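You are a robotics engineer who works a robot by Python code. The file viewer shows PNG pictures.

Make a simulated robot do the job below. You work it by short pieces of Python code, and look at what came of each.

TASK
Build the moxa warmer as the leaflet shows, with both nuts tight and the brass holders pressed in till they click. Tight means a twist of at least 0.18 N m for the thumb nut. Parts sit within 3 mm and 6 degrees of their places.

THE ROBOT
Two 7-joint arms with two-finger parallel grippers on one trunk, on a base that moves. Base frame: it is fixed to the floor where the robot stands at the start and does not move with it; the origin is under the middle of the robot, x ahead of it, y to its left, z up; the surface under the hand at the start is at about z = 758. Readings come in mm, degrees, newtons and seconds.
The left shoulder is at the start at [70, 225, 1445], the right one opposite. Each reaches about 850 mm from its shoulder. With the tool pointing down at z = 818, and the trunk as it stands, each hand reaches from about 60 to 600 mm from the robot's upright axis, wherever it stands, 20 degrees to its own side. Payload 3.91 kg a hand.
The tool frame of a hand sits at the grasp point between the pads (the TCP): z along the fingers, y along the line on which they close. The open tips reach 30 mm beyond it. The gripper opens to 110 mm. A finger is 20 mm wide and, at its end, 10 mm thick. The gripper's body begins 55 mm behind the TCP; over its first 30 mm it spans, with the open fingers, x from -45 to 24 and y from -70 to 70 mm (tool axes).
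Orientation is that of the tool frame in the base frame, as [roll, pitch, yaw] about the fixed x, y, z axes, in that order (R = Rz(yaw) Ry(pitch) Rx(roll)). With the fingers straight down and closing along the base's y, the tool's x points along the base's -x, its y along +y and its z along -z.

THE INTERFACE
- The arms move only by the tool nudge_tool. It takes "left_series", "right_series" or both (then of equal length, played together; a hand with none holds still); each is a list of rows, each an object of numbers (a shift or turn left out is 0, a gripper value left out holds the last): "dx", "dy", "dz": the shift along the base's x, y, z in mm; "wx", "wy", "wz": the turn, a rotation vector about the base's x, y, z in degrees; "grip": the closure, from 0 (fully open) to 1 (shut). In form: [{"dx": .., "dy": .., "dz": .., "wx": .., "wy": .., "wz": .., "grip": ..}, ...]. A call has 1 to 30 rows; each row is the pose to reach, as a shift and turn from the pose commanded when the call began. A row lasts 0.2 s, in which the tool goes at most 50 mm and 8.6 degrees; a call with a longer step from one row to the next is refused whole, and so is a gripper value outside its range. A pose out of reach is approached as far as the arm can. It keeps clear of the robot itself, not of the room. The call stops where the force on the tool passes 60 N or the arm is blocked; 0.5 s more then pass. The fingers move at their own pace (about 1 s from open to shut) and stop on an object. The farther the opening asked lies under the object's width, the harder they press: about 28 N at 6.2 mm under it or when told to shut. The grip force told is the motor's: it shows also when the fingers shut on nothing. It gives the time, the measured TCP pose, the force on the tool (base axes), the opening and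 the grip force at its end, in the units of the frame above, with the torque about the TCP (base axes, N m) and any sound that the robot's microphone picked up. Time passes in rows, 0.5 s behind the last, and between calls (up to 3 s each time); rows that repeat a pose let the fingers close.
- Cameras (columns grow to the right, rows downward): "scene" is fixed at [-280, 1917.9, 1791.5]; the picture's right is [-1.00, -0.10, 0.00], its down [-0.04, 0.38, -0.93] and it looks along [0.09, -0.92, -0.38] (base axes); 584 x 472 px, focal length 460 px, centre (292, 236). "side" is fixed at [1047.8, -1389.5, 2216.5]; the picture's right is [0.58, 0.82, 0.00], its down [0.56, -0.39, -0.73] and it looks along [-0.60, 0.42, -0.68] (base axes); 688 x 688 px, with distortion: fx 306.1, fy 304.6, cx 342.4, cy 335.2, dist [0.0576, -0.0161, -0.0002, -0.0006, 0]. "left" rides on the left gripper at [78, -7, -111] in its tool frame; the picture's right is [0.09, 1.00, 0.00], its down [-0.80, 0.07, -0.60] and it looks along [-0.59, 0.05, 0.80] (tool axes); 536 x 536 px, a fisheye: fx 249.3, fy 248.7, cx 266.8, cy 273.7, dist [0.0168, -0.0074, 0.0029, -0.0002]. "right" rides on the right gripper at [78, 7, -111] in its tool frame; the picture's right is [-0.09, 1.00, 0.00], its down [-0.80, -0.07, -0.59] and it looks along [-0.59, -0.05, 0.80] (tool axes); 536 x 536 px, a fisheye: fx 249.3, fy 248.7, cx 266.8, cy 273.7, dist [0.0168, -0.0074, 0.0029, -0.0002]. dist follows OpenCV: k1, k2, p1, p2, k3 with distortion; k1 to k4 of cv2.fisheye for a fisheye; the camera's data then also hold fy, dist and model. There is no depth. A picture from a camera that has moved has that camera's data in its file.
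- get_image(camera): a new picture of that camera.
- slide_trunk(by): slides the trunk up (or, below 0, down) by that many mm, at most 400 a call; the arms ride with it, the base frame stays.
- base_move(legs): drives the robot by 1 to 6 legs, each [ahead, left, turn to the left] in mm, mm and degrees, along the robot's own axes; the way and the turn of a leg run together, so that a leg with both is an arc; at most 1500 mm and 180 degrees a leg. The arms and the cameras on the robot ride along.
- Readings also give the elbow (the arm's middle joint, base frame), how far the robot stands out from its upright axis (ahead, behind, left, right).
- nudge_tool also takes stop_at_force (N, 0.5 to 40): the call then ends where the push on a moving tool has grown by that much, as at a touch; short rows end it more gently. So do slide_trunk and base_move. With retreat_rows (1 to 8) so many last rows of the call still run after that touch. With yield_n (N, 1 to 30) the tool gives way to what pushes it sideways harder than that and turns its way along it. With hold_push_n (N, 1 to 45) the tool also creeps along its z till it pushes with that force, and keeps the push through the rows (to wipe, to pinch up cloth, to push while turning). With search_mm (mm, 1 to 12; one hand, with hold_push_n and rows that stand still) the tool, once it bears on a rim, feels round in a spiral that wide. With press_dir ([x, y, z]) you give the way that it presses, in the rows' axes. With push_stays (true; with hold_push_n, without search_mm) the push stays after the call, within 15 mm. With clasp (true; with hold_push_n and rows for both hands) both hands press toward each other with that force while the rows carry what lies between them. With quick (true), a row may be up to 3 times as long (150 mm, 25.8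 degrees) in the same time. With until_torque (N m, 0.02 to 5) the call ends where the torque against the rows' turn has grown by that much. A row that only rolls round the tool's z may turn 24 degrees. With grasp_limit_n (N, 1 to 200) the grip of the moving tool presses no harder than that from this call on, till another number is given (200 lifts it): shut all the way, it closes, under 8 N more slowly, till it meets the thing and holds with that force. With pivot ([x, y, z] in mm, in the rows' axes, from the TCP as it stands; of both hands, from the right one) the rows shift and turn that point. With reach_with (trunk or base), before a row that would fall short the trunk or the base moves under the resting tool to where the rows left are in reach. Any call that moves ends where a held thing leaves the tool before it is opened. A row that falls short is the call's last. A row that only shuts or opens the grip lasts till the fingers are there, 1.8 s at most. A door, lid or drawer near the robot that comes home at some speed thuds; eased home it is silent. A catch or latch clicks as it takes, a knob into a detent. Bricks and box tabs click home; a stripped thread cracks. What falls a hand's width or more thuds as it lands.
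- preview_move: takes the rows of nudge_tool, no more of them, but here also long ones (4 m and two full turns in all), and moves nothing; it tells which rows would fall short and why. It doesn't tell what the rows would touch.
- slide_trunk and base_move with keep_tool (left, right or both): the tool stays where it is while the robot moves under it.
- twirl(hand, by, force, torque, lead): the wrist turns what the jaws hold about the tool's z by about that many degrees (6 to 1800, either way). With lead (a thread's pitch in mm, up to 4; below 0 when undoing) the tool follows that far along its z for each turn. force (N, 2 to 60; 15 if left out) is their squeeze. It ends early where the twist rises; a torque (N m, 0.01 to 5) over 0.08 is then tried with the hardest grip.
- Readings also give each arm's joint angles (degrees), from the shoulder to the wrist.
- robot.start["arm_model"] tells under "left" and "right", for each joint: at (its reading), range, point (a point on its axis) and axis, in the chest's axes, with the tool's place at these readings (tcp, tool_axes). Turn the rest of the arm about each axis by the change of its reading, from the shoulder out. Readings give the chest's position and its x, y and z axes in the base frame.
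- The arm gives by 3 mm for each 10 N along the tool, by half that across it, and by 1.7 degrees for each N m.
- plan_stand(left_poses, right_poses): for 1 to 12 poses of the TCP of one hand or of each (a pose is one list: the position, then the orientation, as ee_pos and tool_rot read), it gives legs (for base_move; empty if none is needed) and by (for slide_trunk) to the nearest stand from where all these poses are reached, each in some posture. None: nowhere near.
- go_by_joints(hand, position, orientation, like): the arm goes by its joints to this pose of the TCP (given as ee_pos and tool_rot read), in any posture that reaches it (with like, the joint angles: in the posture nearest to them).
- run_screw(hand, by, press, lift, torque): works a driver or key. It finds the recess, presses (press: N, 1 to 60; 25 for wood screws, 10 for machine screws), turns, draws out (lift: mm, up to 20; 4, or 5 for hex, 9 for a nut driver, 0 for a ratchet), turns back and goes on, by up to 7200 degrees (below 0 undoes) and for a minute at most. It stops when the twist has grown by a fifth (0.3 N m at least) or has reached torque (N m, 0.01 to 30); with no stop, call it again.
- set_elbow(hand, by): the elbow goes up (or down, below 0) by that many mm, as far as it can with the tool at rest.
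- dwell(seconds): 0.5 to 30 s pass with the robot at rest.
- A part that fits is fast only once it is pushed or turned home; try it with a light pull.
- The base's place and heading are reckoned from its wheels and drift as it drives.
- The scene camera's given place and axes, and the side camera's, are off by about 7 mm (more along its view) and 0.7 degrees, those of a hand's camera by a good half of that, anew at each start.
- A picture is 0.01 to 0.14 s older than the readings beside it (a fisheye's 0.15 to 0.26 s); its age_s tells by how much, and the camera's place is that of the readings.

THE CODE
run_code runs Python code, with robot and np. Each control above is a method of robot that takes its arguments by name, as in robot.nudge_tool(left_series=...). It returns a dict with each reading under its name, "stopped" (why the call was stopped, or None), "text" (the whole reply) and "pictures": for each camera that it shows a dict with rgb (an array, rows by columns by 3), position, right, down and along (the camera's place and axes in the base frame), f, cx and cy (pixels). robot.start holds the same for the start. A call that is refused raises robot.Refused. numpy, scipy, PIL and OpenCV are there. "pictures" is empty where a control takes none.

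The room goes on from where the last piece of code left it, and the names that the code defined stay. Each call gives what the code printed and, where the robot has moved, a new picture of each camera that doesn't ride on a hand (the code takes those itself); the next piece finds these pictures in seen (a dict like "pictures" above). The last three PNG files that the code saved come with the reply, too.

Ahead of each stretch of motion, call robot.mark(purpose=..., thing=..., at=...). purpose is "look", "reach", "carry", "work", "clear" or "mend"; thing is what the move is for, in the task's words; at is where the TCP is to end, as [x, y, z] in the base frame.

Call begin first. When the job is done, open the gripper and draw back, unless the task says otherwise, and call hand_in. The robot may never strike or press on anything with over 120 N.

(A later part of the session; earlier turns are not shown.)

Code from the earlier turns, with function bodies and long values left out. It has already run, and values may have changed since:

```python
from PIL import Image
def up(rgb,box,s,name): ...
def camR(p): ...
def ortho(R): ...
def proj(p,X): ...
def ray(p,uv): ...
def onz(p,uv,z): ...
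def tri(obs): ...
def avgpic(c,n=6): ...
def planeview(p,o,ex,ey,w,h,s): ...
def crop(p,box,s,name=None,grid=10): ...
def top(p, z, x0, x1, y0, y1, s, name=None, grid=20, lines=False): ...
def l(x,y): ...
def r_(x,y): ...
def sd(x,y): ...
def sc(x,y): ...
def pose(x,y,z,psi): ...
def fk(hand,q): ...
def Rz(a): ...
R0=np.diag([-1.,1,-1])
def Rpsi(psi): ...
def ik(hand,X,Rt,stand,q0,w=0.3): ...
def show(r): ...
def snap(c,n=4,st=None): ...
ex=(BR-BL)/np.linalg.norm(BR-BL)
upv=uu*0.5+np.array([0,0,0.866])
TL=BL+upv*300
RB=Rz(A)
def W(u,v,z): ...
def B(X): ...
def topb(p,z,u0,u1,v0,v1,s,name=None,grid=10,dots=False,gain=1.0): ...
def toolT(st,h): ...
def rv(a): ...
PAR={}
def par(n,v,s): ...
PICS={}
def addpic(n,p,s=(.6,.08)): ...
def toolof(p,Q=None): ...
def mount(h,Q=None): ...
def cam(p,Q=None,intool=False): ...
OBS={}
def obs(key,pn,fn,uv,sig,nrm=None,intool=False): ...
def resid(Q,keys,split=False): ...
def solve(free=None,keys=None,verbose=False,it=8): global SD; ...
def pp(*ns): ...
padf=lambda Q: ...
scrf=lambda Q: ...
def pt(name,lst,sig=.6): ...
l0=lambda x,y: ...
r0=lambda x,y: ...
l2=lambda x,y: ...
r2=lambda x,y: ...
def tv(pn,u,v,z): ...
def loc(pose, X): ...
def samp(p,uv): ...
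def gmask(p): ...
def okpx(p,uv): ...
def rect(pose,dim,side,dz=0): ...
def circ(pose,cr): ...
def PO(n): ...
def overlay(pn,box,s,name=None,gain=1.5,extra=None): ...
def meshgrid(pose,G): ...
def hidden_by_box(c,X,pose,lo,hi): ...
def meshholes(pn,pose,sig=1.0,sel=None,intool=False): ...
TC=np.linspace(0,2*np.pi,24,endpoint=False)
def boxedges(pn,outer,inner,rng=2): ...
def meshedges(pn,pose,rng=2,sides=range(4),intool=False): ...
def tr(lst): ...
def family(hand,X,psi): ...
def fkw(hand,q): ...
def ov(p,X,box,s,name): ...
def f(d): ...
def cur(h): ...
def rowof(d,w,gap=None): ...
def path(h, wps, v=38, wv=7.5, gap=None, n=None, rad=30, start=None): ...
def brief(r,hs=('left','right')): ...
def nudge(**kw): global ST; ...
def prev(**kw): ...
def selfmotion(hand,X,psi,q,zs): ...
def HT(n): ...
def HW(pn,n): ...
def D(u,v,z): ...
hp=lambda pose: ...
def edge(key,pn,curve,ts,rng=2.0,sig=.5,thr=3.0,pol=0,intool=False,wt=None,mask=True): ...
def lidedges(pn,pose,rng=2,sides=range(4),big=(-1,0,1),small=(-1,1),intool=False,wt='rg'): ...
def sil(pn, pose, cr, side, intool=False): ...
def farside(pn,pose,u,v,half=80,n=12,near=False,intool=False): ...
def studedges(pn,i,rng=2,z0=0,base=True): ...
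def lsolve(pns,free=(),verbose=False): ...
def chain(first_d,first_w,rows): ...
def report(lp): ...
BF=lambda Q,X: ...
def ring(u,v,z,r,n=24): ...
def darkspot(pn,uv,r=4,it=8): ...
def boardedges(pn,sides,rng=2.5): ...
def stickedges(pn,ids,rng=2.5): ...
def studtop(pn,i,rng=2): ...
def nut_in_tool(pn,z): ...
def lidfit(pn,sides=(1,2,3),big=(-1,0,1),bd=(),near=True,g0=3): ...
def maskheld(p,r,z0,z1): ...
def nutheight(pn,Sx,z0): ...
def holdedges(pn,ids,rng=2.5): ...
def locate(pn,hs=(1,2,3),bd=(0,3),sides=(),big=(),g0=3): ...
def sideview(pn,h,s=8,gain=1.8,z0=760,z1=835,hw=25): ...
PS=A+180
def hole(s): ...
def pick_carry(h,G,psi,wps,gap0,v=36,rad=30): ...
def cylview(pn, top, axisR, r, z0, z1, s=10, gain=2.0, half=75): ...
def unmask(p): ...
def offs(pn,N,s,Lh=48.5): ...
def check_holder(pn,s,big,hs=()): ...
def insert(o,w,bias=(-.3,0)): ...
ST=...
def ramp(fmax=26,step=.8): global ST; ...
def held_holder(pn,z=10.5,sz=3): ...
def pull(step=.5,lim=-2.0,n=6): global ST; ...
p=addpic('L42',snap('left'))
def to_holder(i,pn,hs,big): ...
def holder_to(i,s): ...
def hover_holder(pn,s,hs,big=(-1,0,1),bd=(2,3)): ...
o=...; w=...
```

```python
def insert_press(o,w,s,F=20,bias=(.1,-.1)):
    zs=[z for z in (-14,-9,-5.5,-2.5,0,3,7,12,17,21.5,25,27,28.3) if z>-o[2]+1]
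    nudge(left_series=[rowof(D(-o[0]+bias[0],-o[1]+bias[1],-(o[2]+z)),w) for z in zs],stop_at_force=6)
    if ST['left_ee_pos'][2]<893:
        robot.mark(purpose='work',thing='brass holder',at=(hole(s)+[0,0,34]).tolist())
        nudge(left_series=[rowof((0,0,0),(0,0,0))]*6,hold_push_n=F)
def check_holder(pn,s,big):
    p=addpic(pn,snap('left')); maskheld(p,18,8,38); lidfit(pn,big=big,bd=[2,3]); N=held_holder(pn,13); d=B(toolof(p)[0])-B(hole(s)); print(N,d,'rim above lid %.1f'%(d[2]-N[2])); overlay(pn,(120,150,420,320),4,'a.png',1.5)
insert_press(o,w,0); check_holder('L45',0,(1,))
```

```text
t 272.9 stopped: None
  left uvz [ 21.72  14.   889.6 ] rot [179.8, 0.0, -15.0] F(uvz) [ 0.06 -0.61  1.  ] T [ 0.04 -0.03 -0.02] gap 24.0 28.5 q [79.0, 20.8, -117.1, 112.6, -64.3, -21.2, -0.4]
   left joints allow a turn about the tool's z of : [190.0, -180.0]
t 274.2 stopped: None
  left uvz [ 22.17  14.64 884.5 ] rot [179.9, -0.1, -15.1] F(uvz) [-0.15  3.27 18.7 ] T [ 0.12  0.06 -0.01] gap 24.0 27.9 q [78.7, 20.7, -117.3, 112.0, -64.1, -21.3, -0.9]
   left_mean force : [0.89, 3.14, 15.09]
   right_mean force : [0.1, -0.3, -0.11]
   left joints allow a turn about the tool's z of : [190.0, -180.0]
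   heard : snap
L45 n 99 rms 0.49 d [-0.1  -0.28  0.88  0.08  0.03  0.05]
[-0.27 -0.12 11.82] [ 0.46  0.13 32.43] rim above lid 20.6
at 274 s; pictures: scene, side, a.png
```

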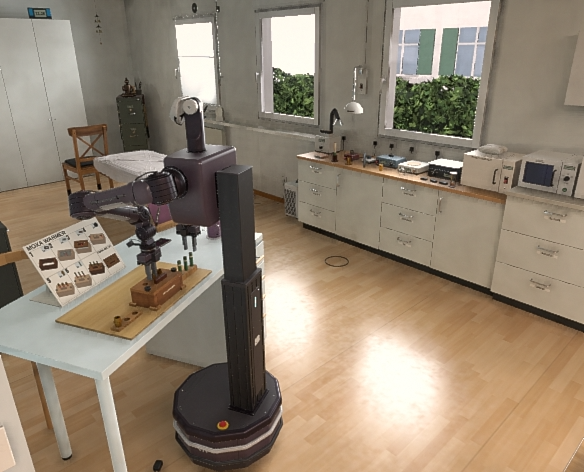

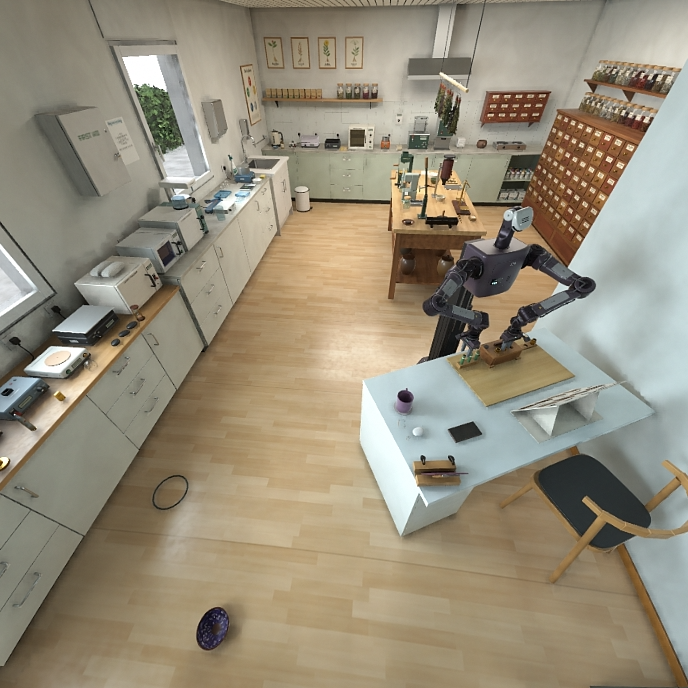

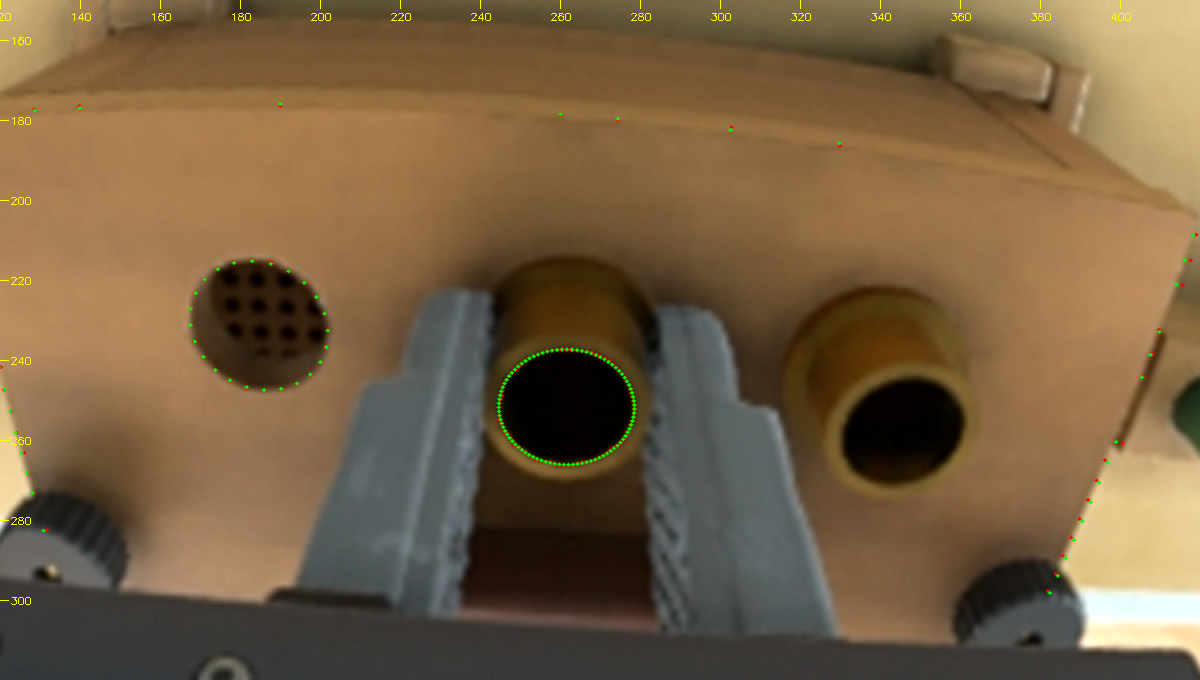

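```python
def ease_and_pull():
    z1=ST['left_wrist_force'][2]/2.9+.3
    nudge(left_series=[rowof(D(0,0,z1*k),(0,0,0)) for k in(.25,.5,.72,.88,1,1,1)])
    if ST['left_mean force'][2]>-2: pull()
ease_and_pull(); check_holder('L46',0,(1,))
```

```text
t 275.7 stopped: None
  left uvz [ 22.19  14.54 884.5 ] rot [180.0, 0.0, -15.1] F(uvz) [ 0.33  3.4  -2.3 ] T [ 0.1  -0.03 -0.05] gap 24.0 27.6 q [78.7, 20.6, -117.2, 112.2, -64.3, -21.4, -0.6]
   left_mean force : [0.0, 2.32, -0.78]
   right_mean force : [0.15, 0.1, -0.29]
   left joints allow a turn about the tool's z of : [190.0, -180.0]
0 [-0.47  2.97 -1.9 ] [0.5, 1.5, -0.9] [523.2, 170.3, 884.5] None
1 [-0.26  2.04 -4.06] [0.4, 2.0, -4.0] [523.2, 170.2, 884.5] None
L46 n 94 rms 0.43 d [-0.07 -0.18  0.96  0.04  0.03  0.06]
[-0.28 -0.17 11.82] [ 0.51  0.04 32.51] rim above lid 20.7
at 278 s; pictures: scene, side, a.png
```

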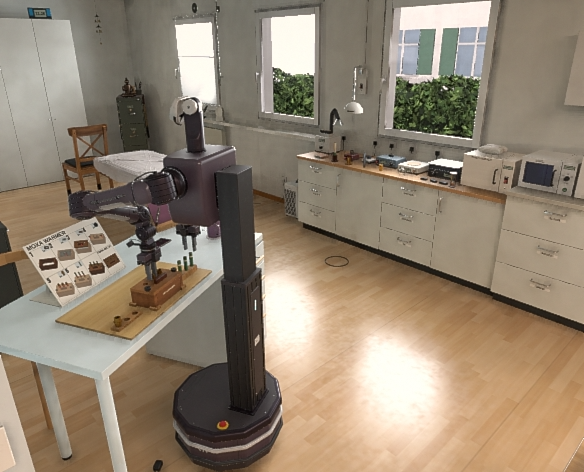

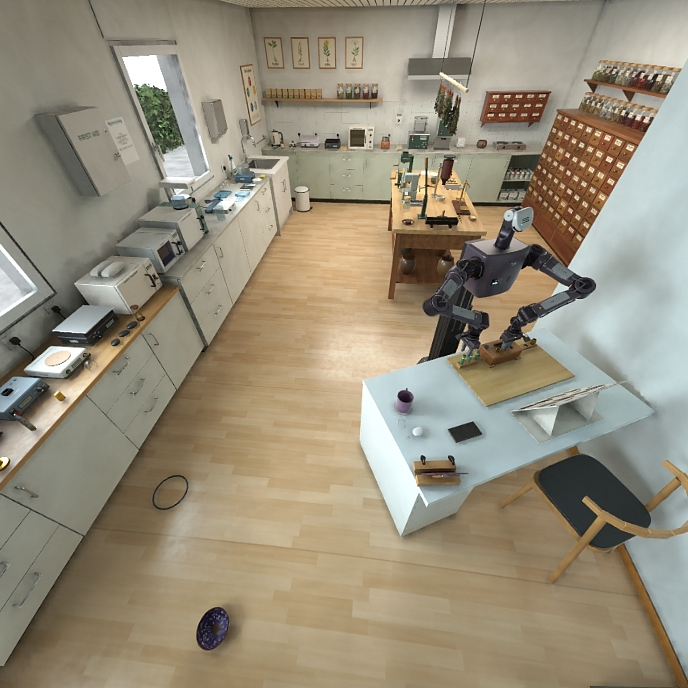

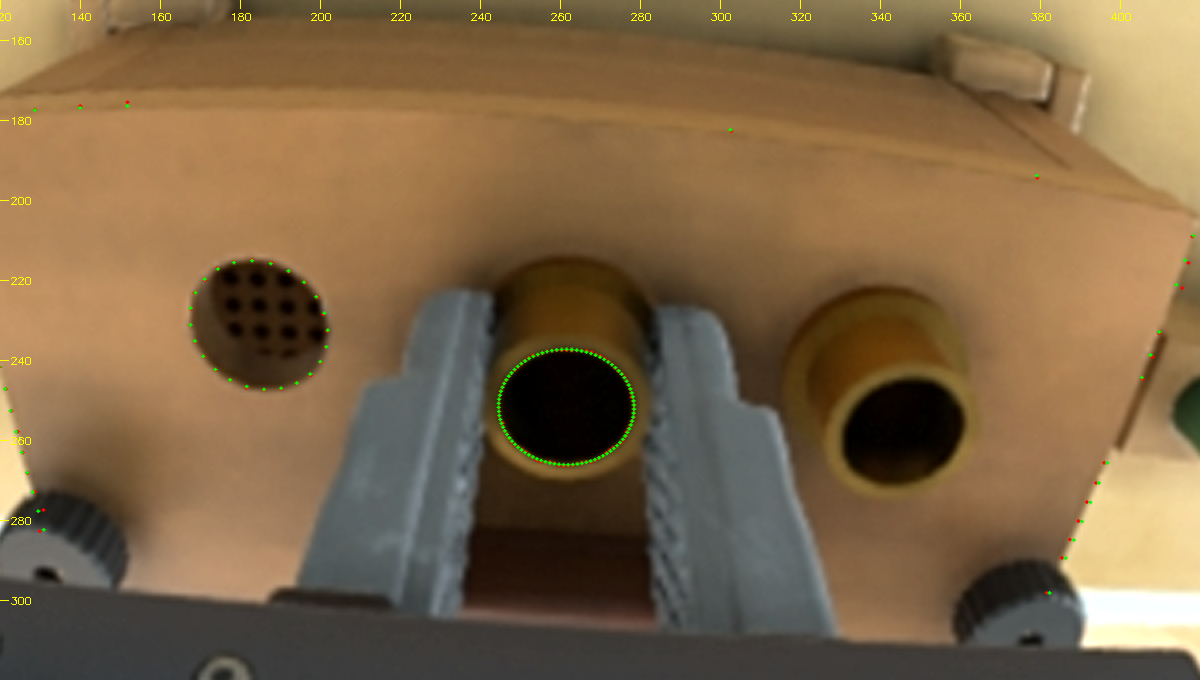

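```python
to_holder(3,'L47',(3,),(1,))
```

```text
preview: every row is in reach
t 280.8 stopped: None
  left uvz [ -7.43 285.82 866.7 ] rot [179.9, 0.1, -15.1] F(uvz) [0.55 0.25 0.5 ] T [-0.03 -0.01 -0.05] gap 39.2 0.1 q [74.5, 79.2, -121.6, 120.0, -48.5, -24.0, -57.4]
   left joints allow a turn about the tool's z of : [120.0, -230.0]
L47 n 78 rms 0.20 d [ 0.97 -1.09 -1.09  0.12  0.01  0.11]
[ 0.54  0.17 43.9 ]
at 281 s; pictures: scene, side, b.png
```

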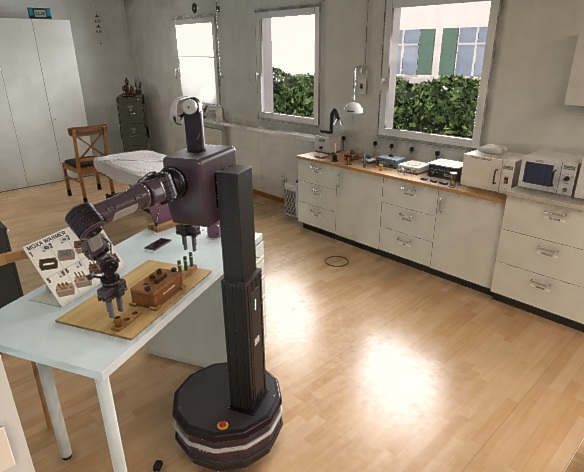

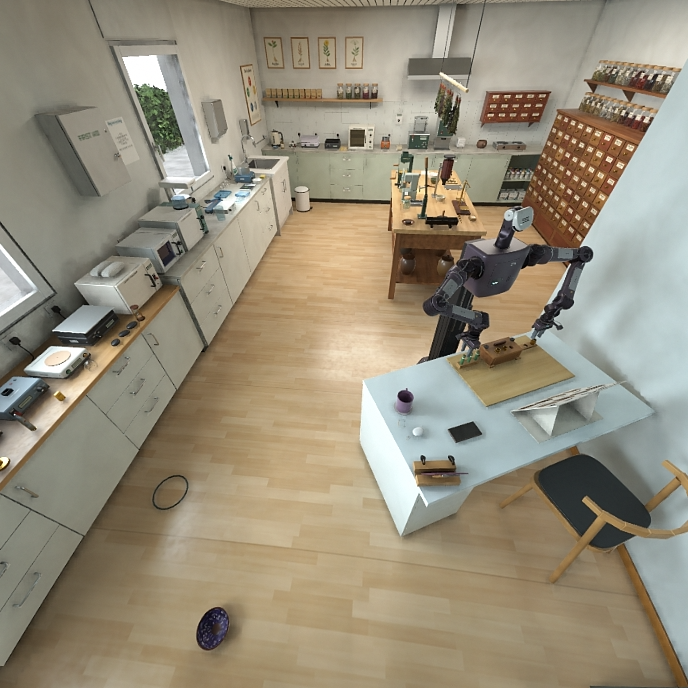

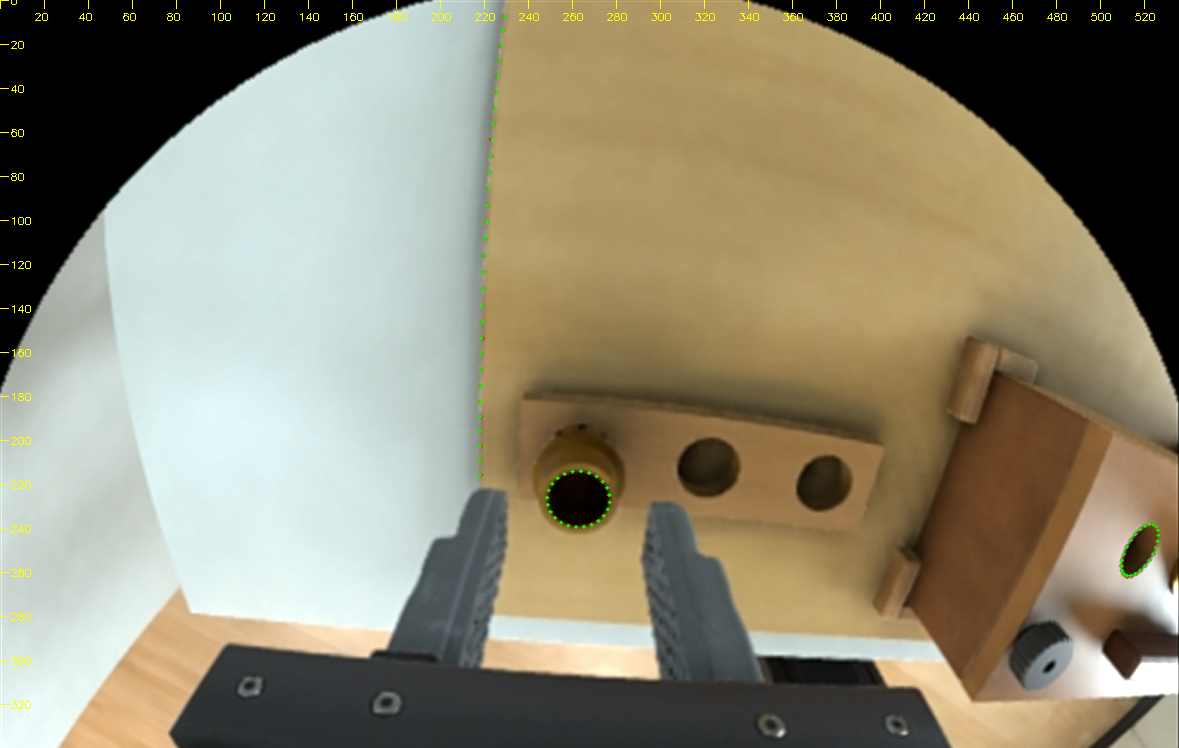

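```python
for i,s in((4,-1),(5,0),(6,1)): par(f'p_h{i}',hole(s)+[0,0,20.8],[.3,.3,.6])
for g in(3,2):
    for pn,ids in dict(L41=[4],L42=[4],L44=[4],L45=[4,5],L46=[4,5]).items():
        for i in ids: edge(f'hi{i}',pn,circ(BF,lambda Q,i=i:(*B(Q[f'p_h{i}']),Q['hold'][0])),TC,g,.5,pol=-1,mask=False)
    lsolve(['L41','L42','L44','L45','L46'],['p_h4','p_h5'])
print(B(PAR['p_h4'])-B(hole(-1)),B(PAR['p_h5'])-B(hole(0)))
if holder_to(3,1): N,o,w=hover_holder('L48',1,[4,5],big=(1,)); overlay('L48',(0,0,536,340),2.2,'b.png',1.3)
```

```text
[ 0.18  0.49 20.21] [ 0.17  0.09 20.6 ]
preview: every row is in reach
t 285.3 stopped: None
  left uvz [ 22.21  65.48 925.2 ] rot [179.6, -0.2, -15.1] F(uvz) [ 0.17 -0.26 -1.5 ] T [-0.04 -0.02 -0.01] gap 23.8 27.9 q [80.7, 34.0, -113.0, 122.3, -69.2, -21.7, -4.0]
   left joints allow a turn about the tool's z of : [180.0, -180.0]
L48 n 163 rms 0.37 d [ 0.23 -0.87  2.4   0.36 -0.02  0.1 ]
[ 0.85 -0.15 13.3 ]
bottom-hole [ 2.13 -1.38 11.35] tilt [  0.13  -0.05 -57.3 ]
[ 1.98 -1.33 11.35] [0.08 0.12 0.  ]
at 285 s; pictures: scene, side, a.png, b.png
```

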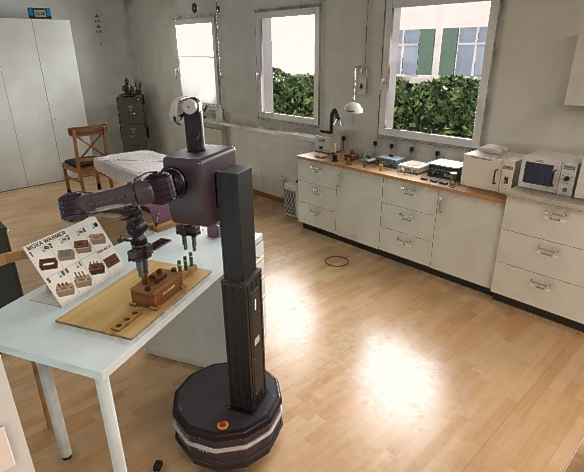

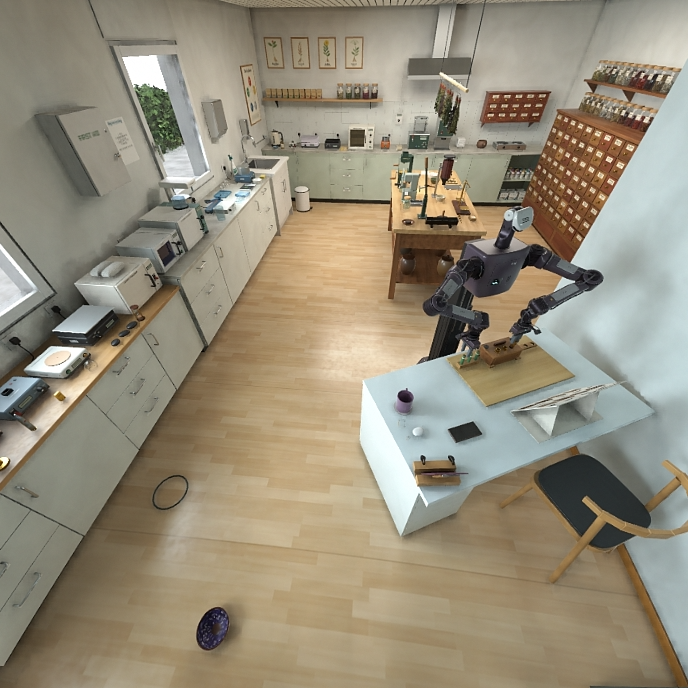

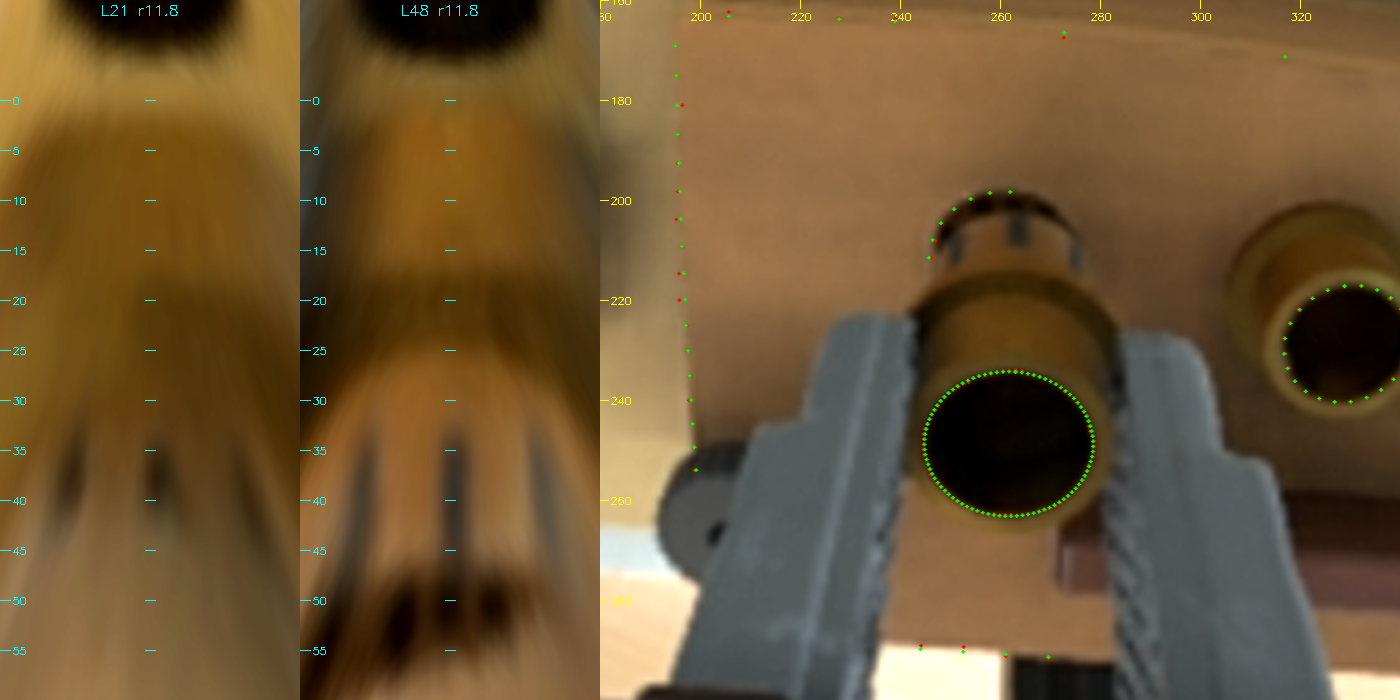

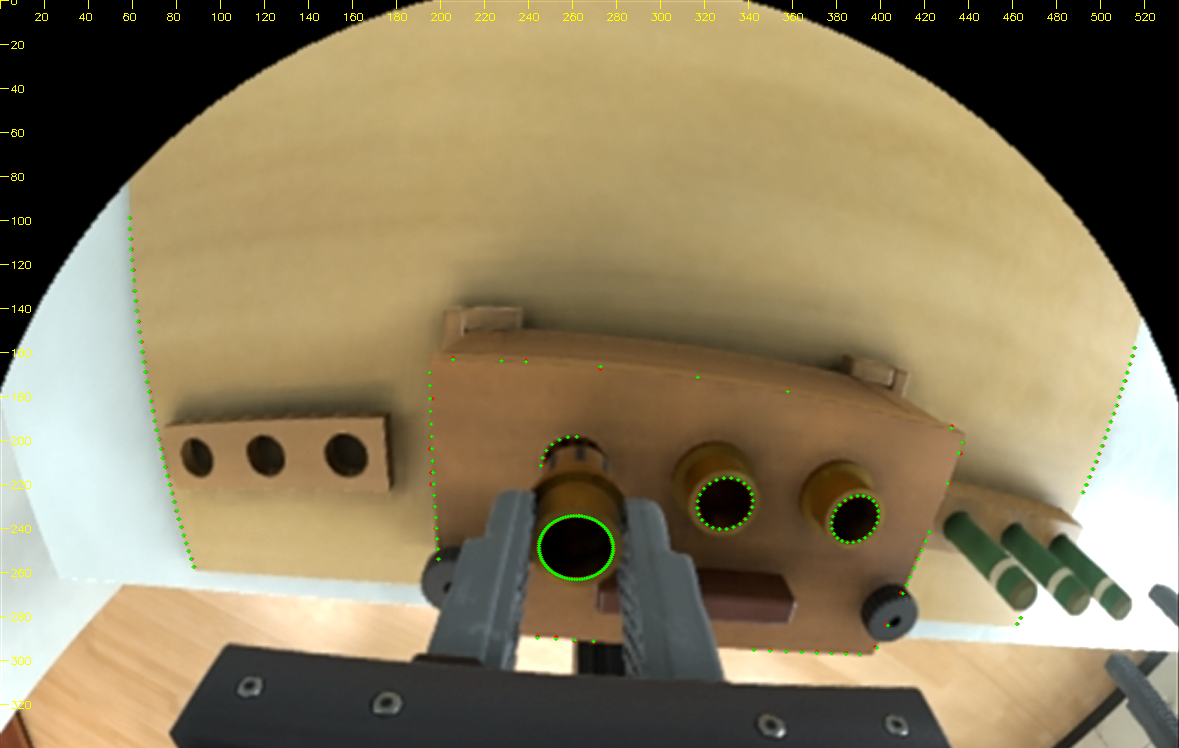

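```python
o2=np.array([1.6,-1.3,10.0])
insert_press(o2,w,1)
def check3(pn):
    p=addpic(pn,snap('left')); maskheld(p,18,8,38); holdedges(pn,[4,5],3); lidfit(pn,big=(),bd=[2,3]); N=held_holder(pn,13); d=B(toolof(p)[0])-B(hole(1)); print(N,d,'rim above lid %.1f'%(d[2]-N[2])); overlay(pn,(150,150,450,320),4,'a.png',1.5)
check3('L49')
```

```text
t 287.8 stopped: None
  left uvz [ 20.6   67.22 888.4 ] rot [179.6, -0.3, -15.1] F(uvz) [ 1.79 -1.28  2.  ] T [-0.04 -0.05 -0.04] gap 23.8 27.6 q [76.4, 33.4, -115.6, 117.6, -64.5, -25.5, -8.8]
   left joints allow a turn about the tool's z of : [180.0, -190.0]
t 289.2 stopped: None
  left uvz [ 22.07  66.37 886.2 ] rot [179.7, -0.4, -15.1] F(uvz) [ 0.98 -0.57 18.6 ] T [ 0.08 -0.02 -0.01] gap 23.9 28.5 q [76.0, 33.3, -115.7, 117.1, -64.1, -25.7, -9.4]
   left_mean force : [1.07, 0.41, 15.45]
   right_mean force : [0.04, 0.01, -0.08]
   left joints allow a turn about the tool's z of : [170.0, -190.0]
   heard : snap
L49 n 127 rms 0.39 d [-1.13 -0.17 -0.38  0.18  0.   -0.05]
[ 0.85 -0.12 11.95] [-0.48 -0.25 32.86] rim above lid 20.9
at 289 s; pictures: scene, side, a.png
```

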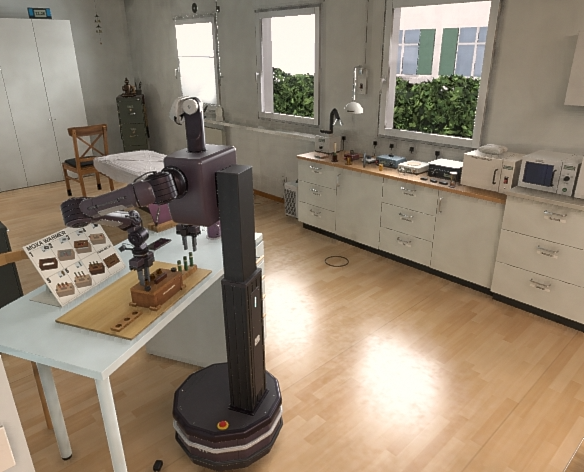

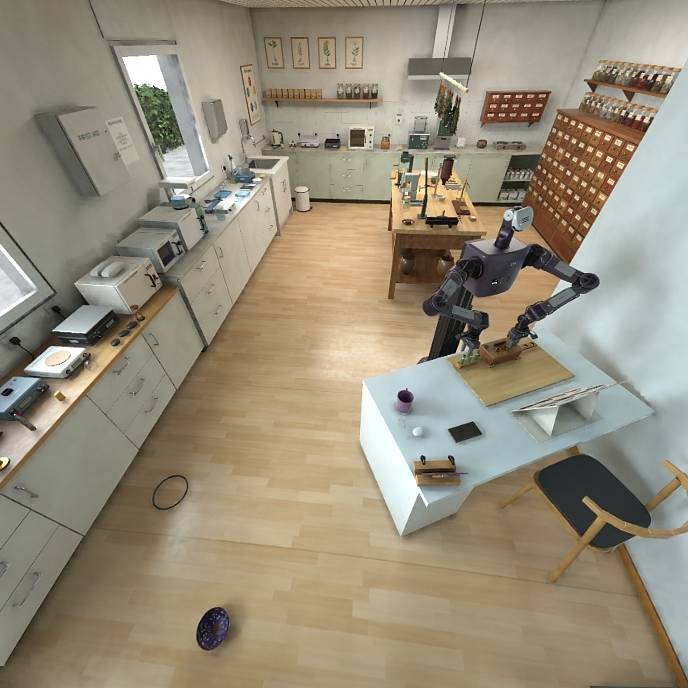

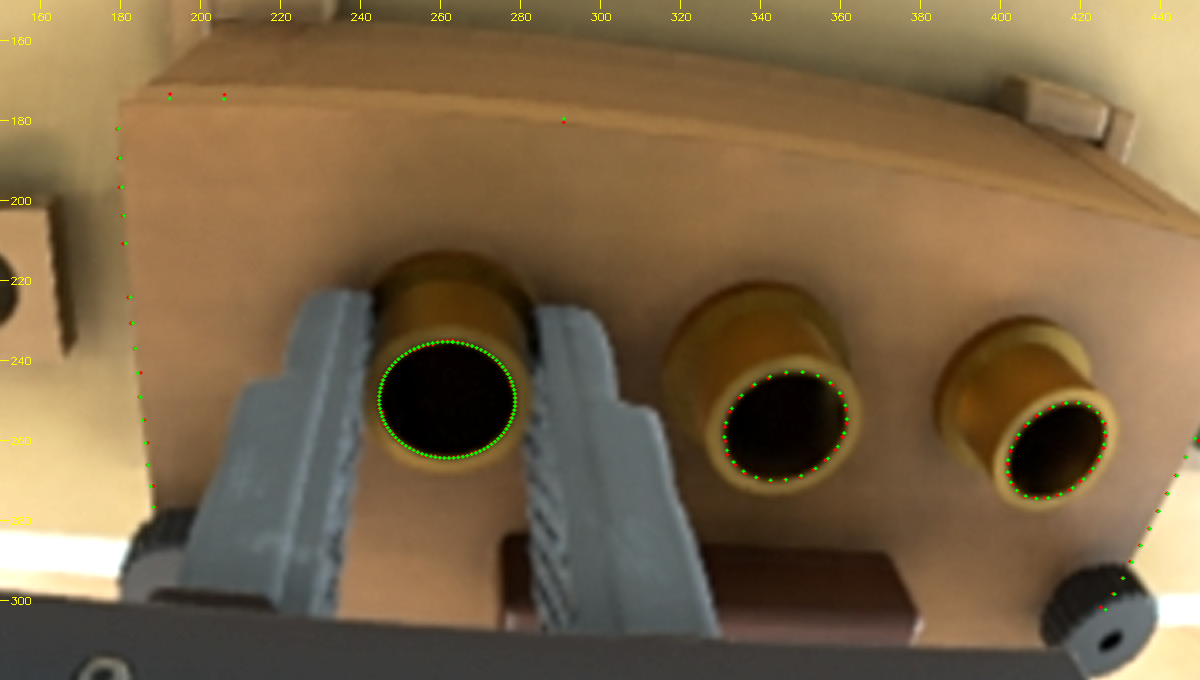

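```python
z1=ST['left_wrist_force'][2]/2.9+1.0
nudge(left_series=[rowof(D(0,0,z1*k),(0,0,0)) for k in(.25,.5,.72,.88,1,1,1)])
if ST['left_mean force'][2]>-2: pull()
check3('L50')
def leaf(pn,x0,x1,y0,y1,s=6): return planeview(cam(PICS[pn]),TL+ex*x0-upv*y0,ex,-upv,x1-x0,y1-y0,s)
Image.fromarray(np.hstack([leaf('R8',200,320,160,300),leaf('R5',200,320,160,300)])).save('b.png')
Image.fromarray(np.hstack([leaf('L5',100,220,150,300,5),leaf('R10',100,220,150,300,5)])).save('c.png')
```

```text
t 290.7 stopped: None
  left uvz [ 21.75  66.81 886.3 ] rot [179.9, -0.3, -15.0] F(uvz) [ 0.43 -0.82 -2.1 ] T [-0.01 -0.09  0.03] gap 23.8 28.1 q [76.0, 33.4, -115.7, 117.4, -64.3, -25.8, -9.1]
   left_mean force : [0.44, -1.39, -1.97]
   right_mean force : [-0.25, 0.13, -0.31]
   left joints allow a turn about the tool's z of : [180.0, -190.0]
0 [ 1.15 -0.96 -5.36] [0.1, -1.1, -5.1] [536.3, 220.9, 886.3] None
L50 n 128 rms 0.37 d [-0.96 -0.66 -0.43  0.08 -0.01 -0.11]
[ 0.94 -0.13 11.56] [-0.51 -0.25 32.91] rim above lid 21.4
at 292 s; pictures: scene, side, a.png, b.png, c.png
```

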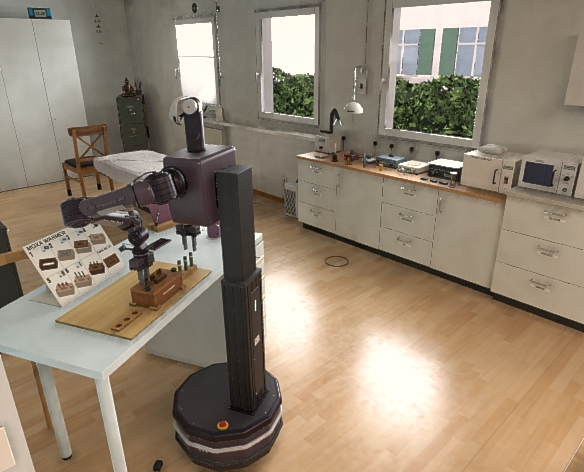

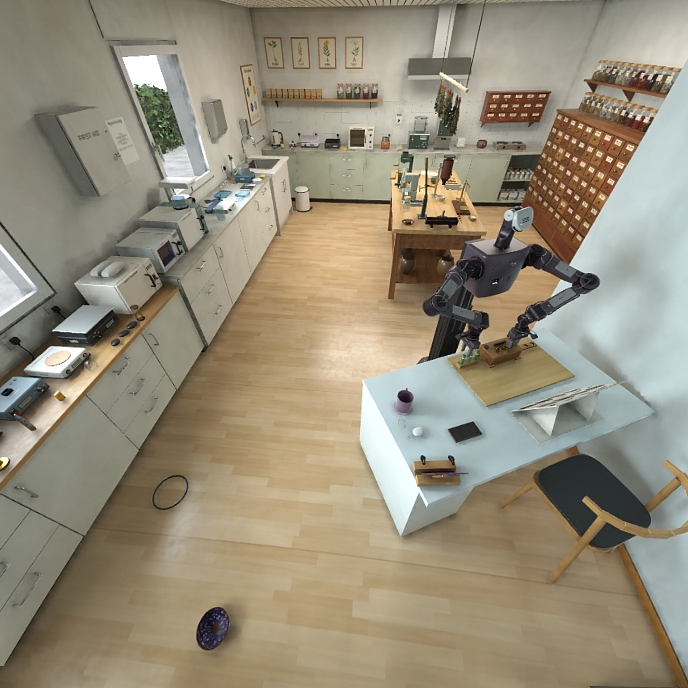

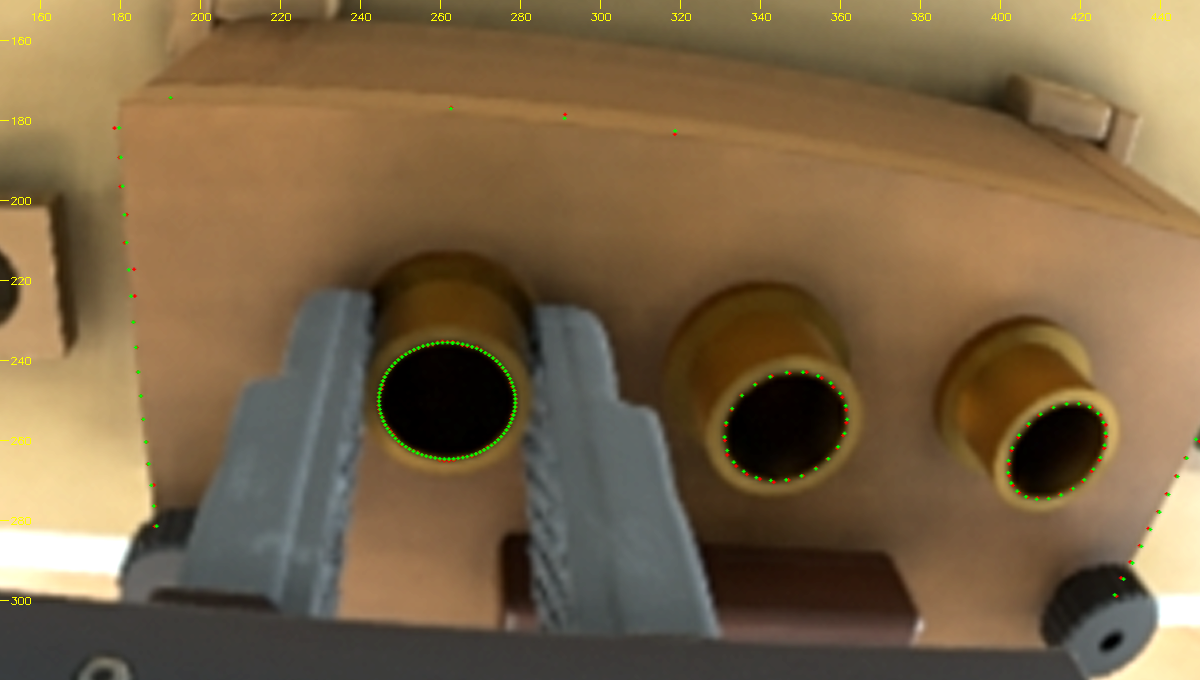

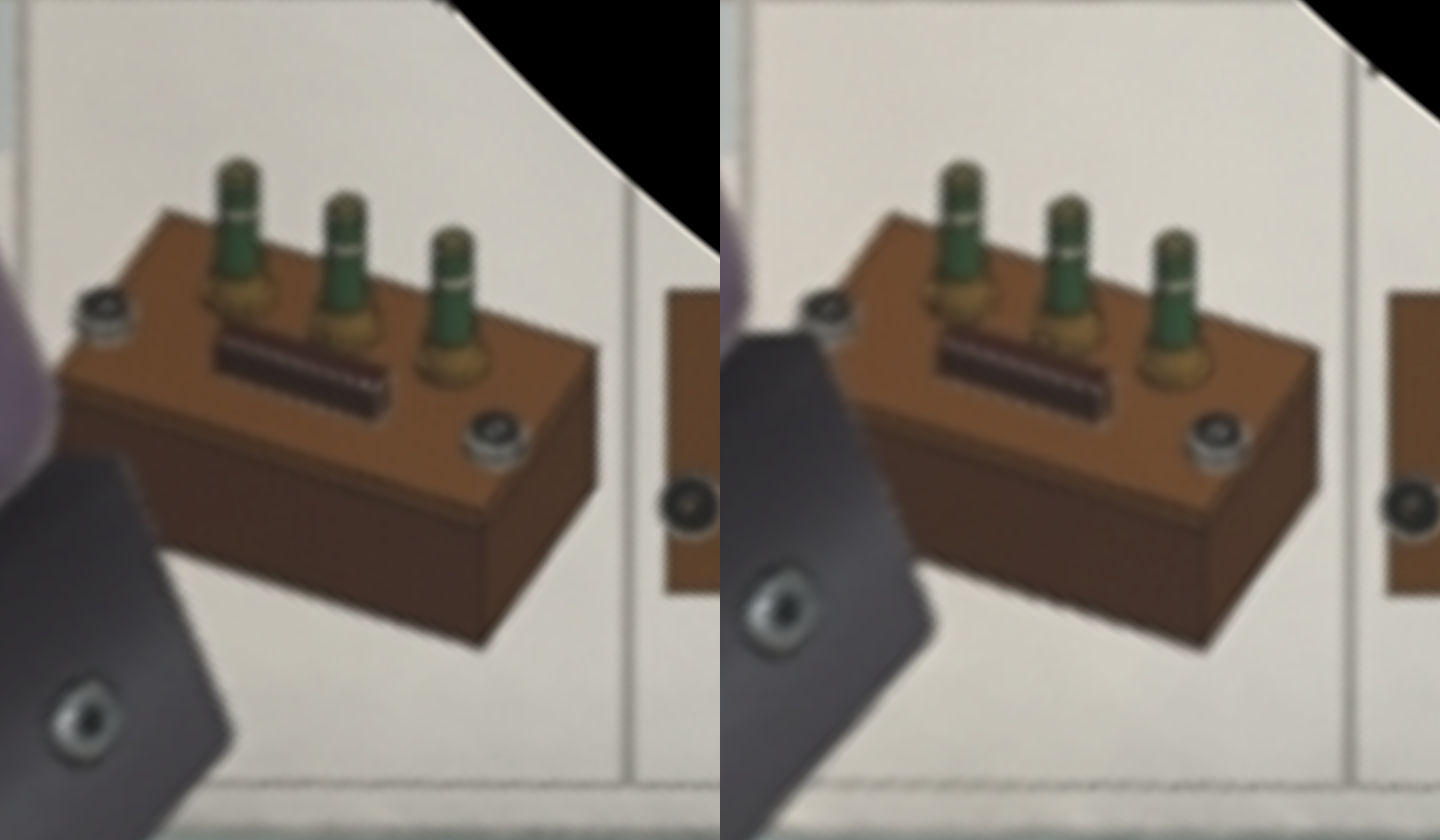

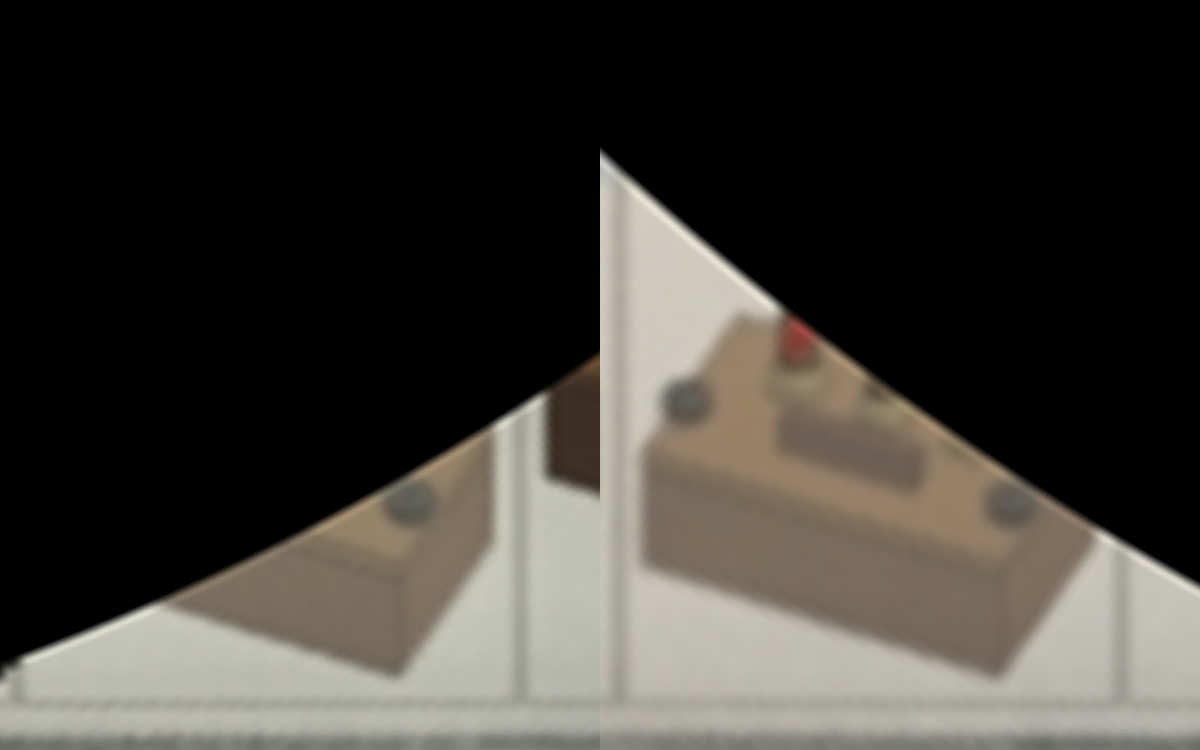

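```python
edge('hi6','L50',circ(BF,lambda Q:(*B(Q['p_h6']),Q['hold'][0])),TC,2,.5,pol=-1,mask=False); edge('hi6','L49',circ(BF,lambda Q:(*B(Q['p_h6']),Q['hold'][0])),TC,2,.5,pol=-1,mask=False)
lsolve(['L41','L42','L44','L45','L46','L48','L49','L50'],['p_h4','p_h5','p_h6'])
for i in(4,5,6): print(B(PAR[f'p_h{i}']))
R51=addpic('R51',snap('right'))
for i in(1,2,3): par(f'sp{i}',[*B(PAR[f'p_s{i}']),0,0],[3,3,2,1,1])
def SP(n): return lambda Q,X: W(*Q[n][:3])+np.asarray(X,float)@(RB@rv([Q[n][3],Q[n][4],0])).T
par('sd',[9.0,8.0,24,28],[1,1,3,3])
def stickfit(pn,n,pose,zr=(-62,-8),rng=2.5,intool=False,top=True,mask=True):
    for s in(-1,1): edge(f'{n}s{s}',pn,sil(pn,pose,lambda Q:(0,0,zr[0],zr[1],Q['sd'][0]),s,intool),np.linspace(0,1,16),rng,.6,wt=(-1,1,0),thr=6,intool=intool,mask=mask)
    if top: edge(f'{n}t',pn,circ(pose,lambda Q:(0,0,0,Q['sd'][1])),farside(pn,pose,0,0,55,10,intool=intool),rng,.6,intool=intool,mask=mask)
for k in [k for k in OBS if k[0].startswith('sk')]: OBS.pop(k)
for g in(3,2):
    boardedges('R51',[0,1])
    for pn,ids in dict(R11=[2],R12=[2],R13=[1,2,3],R15=[1,2,3],L22=[1,2,3],L39=[1,2,3],R2=[3],R51=[1]).items():
        for i in ids: stickfit(pn,f'sp{i}',SP(f'sp{i}'),rng=g)
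    stickfit('R12','sp1',SP('sp1'),rng=g); stickfit('R11','sp1',SP('sp1'),rng=g); stickfit('R11','sp3',SP('sp3'),(-45,-8),rng=g)
    solve(['sp1','sp2','sp3','sd','d_R51','d_R11','d_R12'],[k for k in OBS if k[0].startswith('sp') or k[1] in('R51','R11','R12')])
pp('sp1','sp2','sp3','sd','d_R51','d_R11','d_R12')
overlay('R51',(200,150,340,320),5,'a.png'); overlay('R12',(0,130,360,310),3.5,'b.png',1.2)
Image.fromarray(np.hstack([cylview(pn,W(*PAR[n][:3]),R0,PAR['sd'][0],-10,85,8,1.5) for pn,n in(('R12','sp2'),('R13','sp1'),('L22','sp3'),('R51','sp1'))])).save('c.png')
```

```text
[ 22.04 -37.26 873.15]
[ 21.71  14.36 873.4 ]
[ 21.63  66.08 873.68]
sp1 [  -5.84 -254.35  870.47    0.04   -0.12] +- [0.14 0.15 0.19 0.12 0.16]
sp2 [  -5.87 -204.6   870.36   -0.31    0.18] +- [0.1  0.13 0.18 0.17 0.12]
sp3 [  -5.83 -154.81  870.39    0.01    0.18] +- [0.1  0.12 0.19 0.24 0.18]
sd [ 9.03  7.79 24.   28.  ] +- [0.02 0.12 3.   3.  ]
d_R51 [-0.53  0.69 -0.87  0.04  0.19  0.04] +- [0.22 0.33 0.48 0.11 0.08 0.11]
d_R11 [ 0.13 -1.07 -0.67  0.05  0.18 -0.08] +- [0.1  0.1  0.18 0.07 0.06 0.05]
d_R12 [ 1.34 -0.65 -0.25  0.02  0.06  0.05] +- [0.11 0.09 0.15 0.08 0.07 0.08]
at 292 s; pictures: a.png, b.png, c.png
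```

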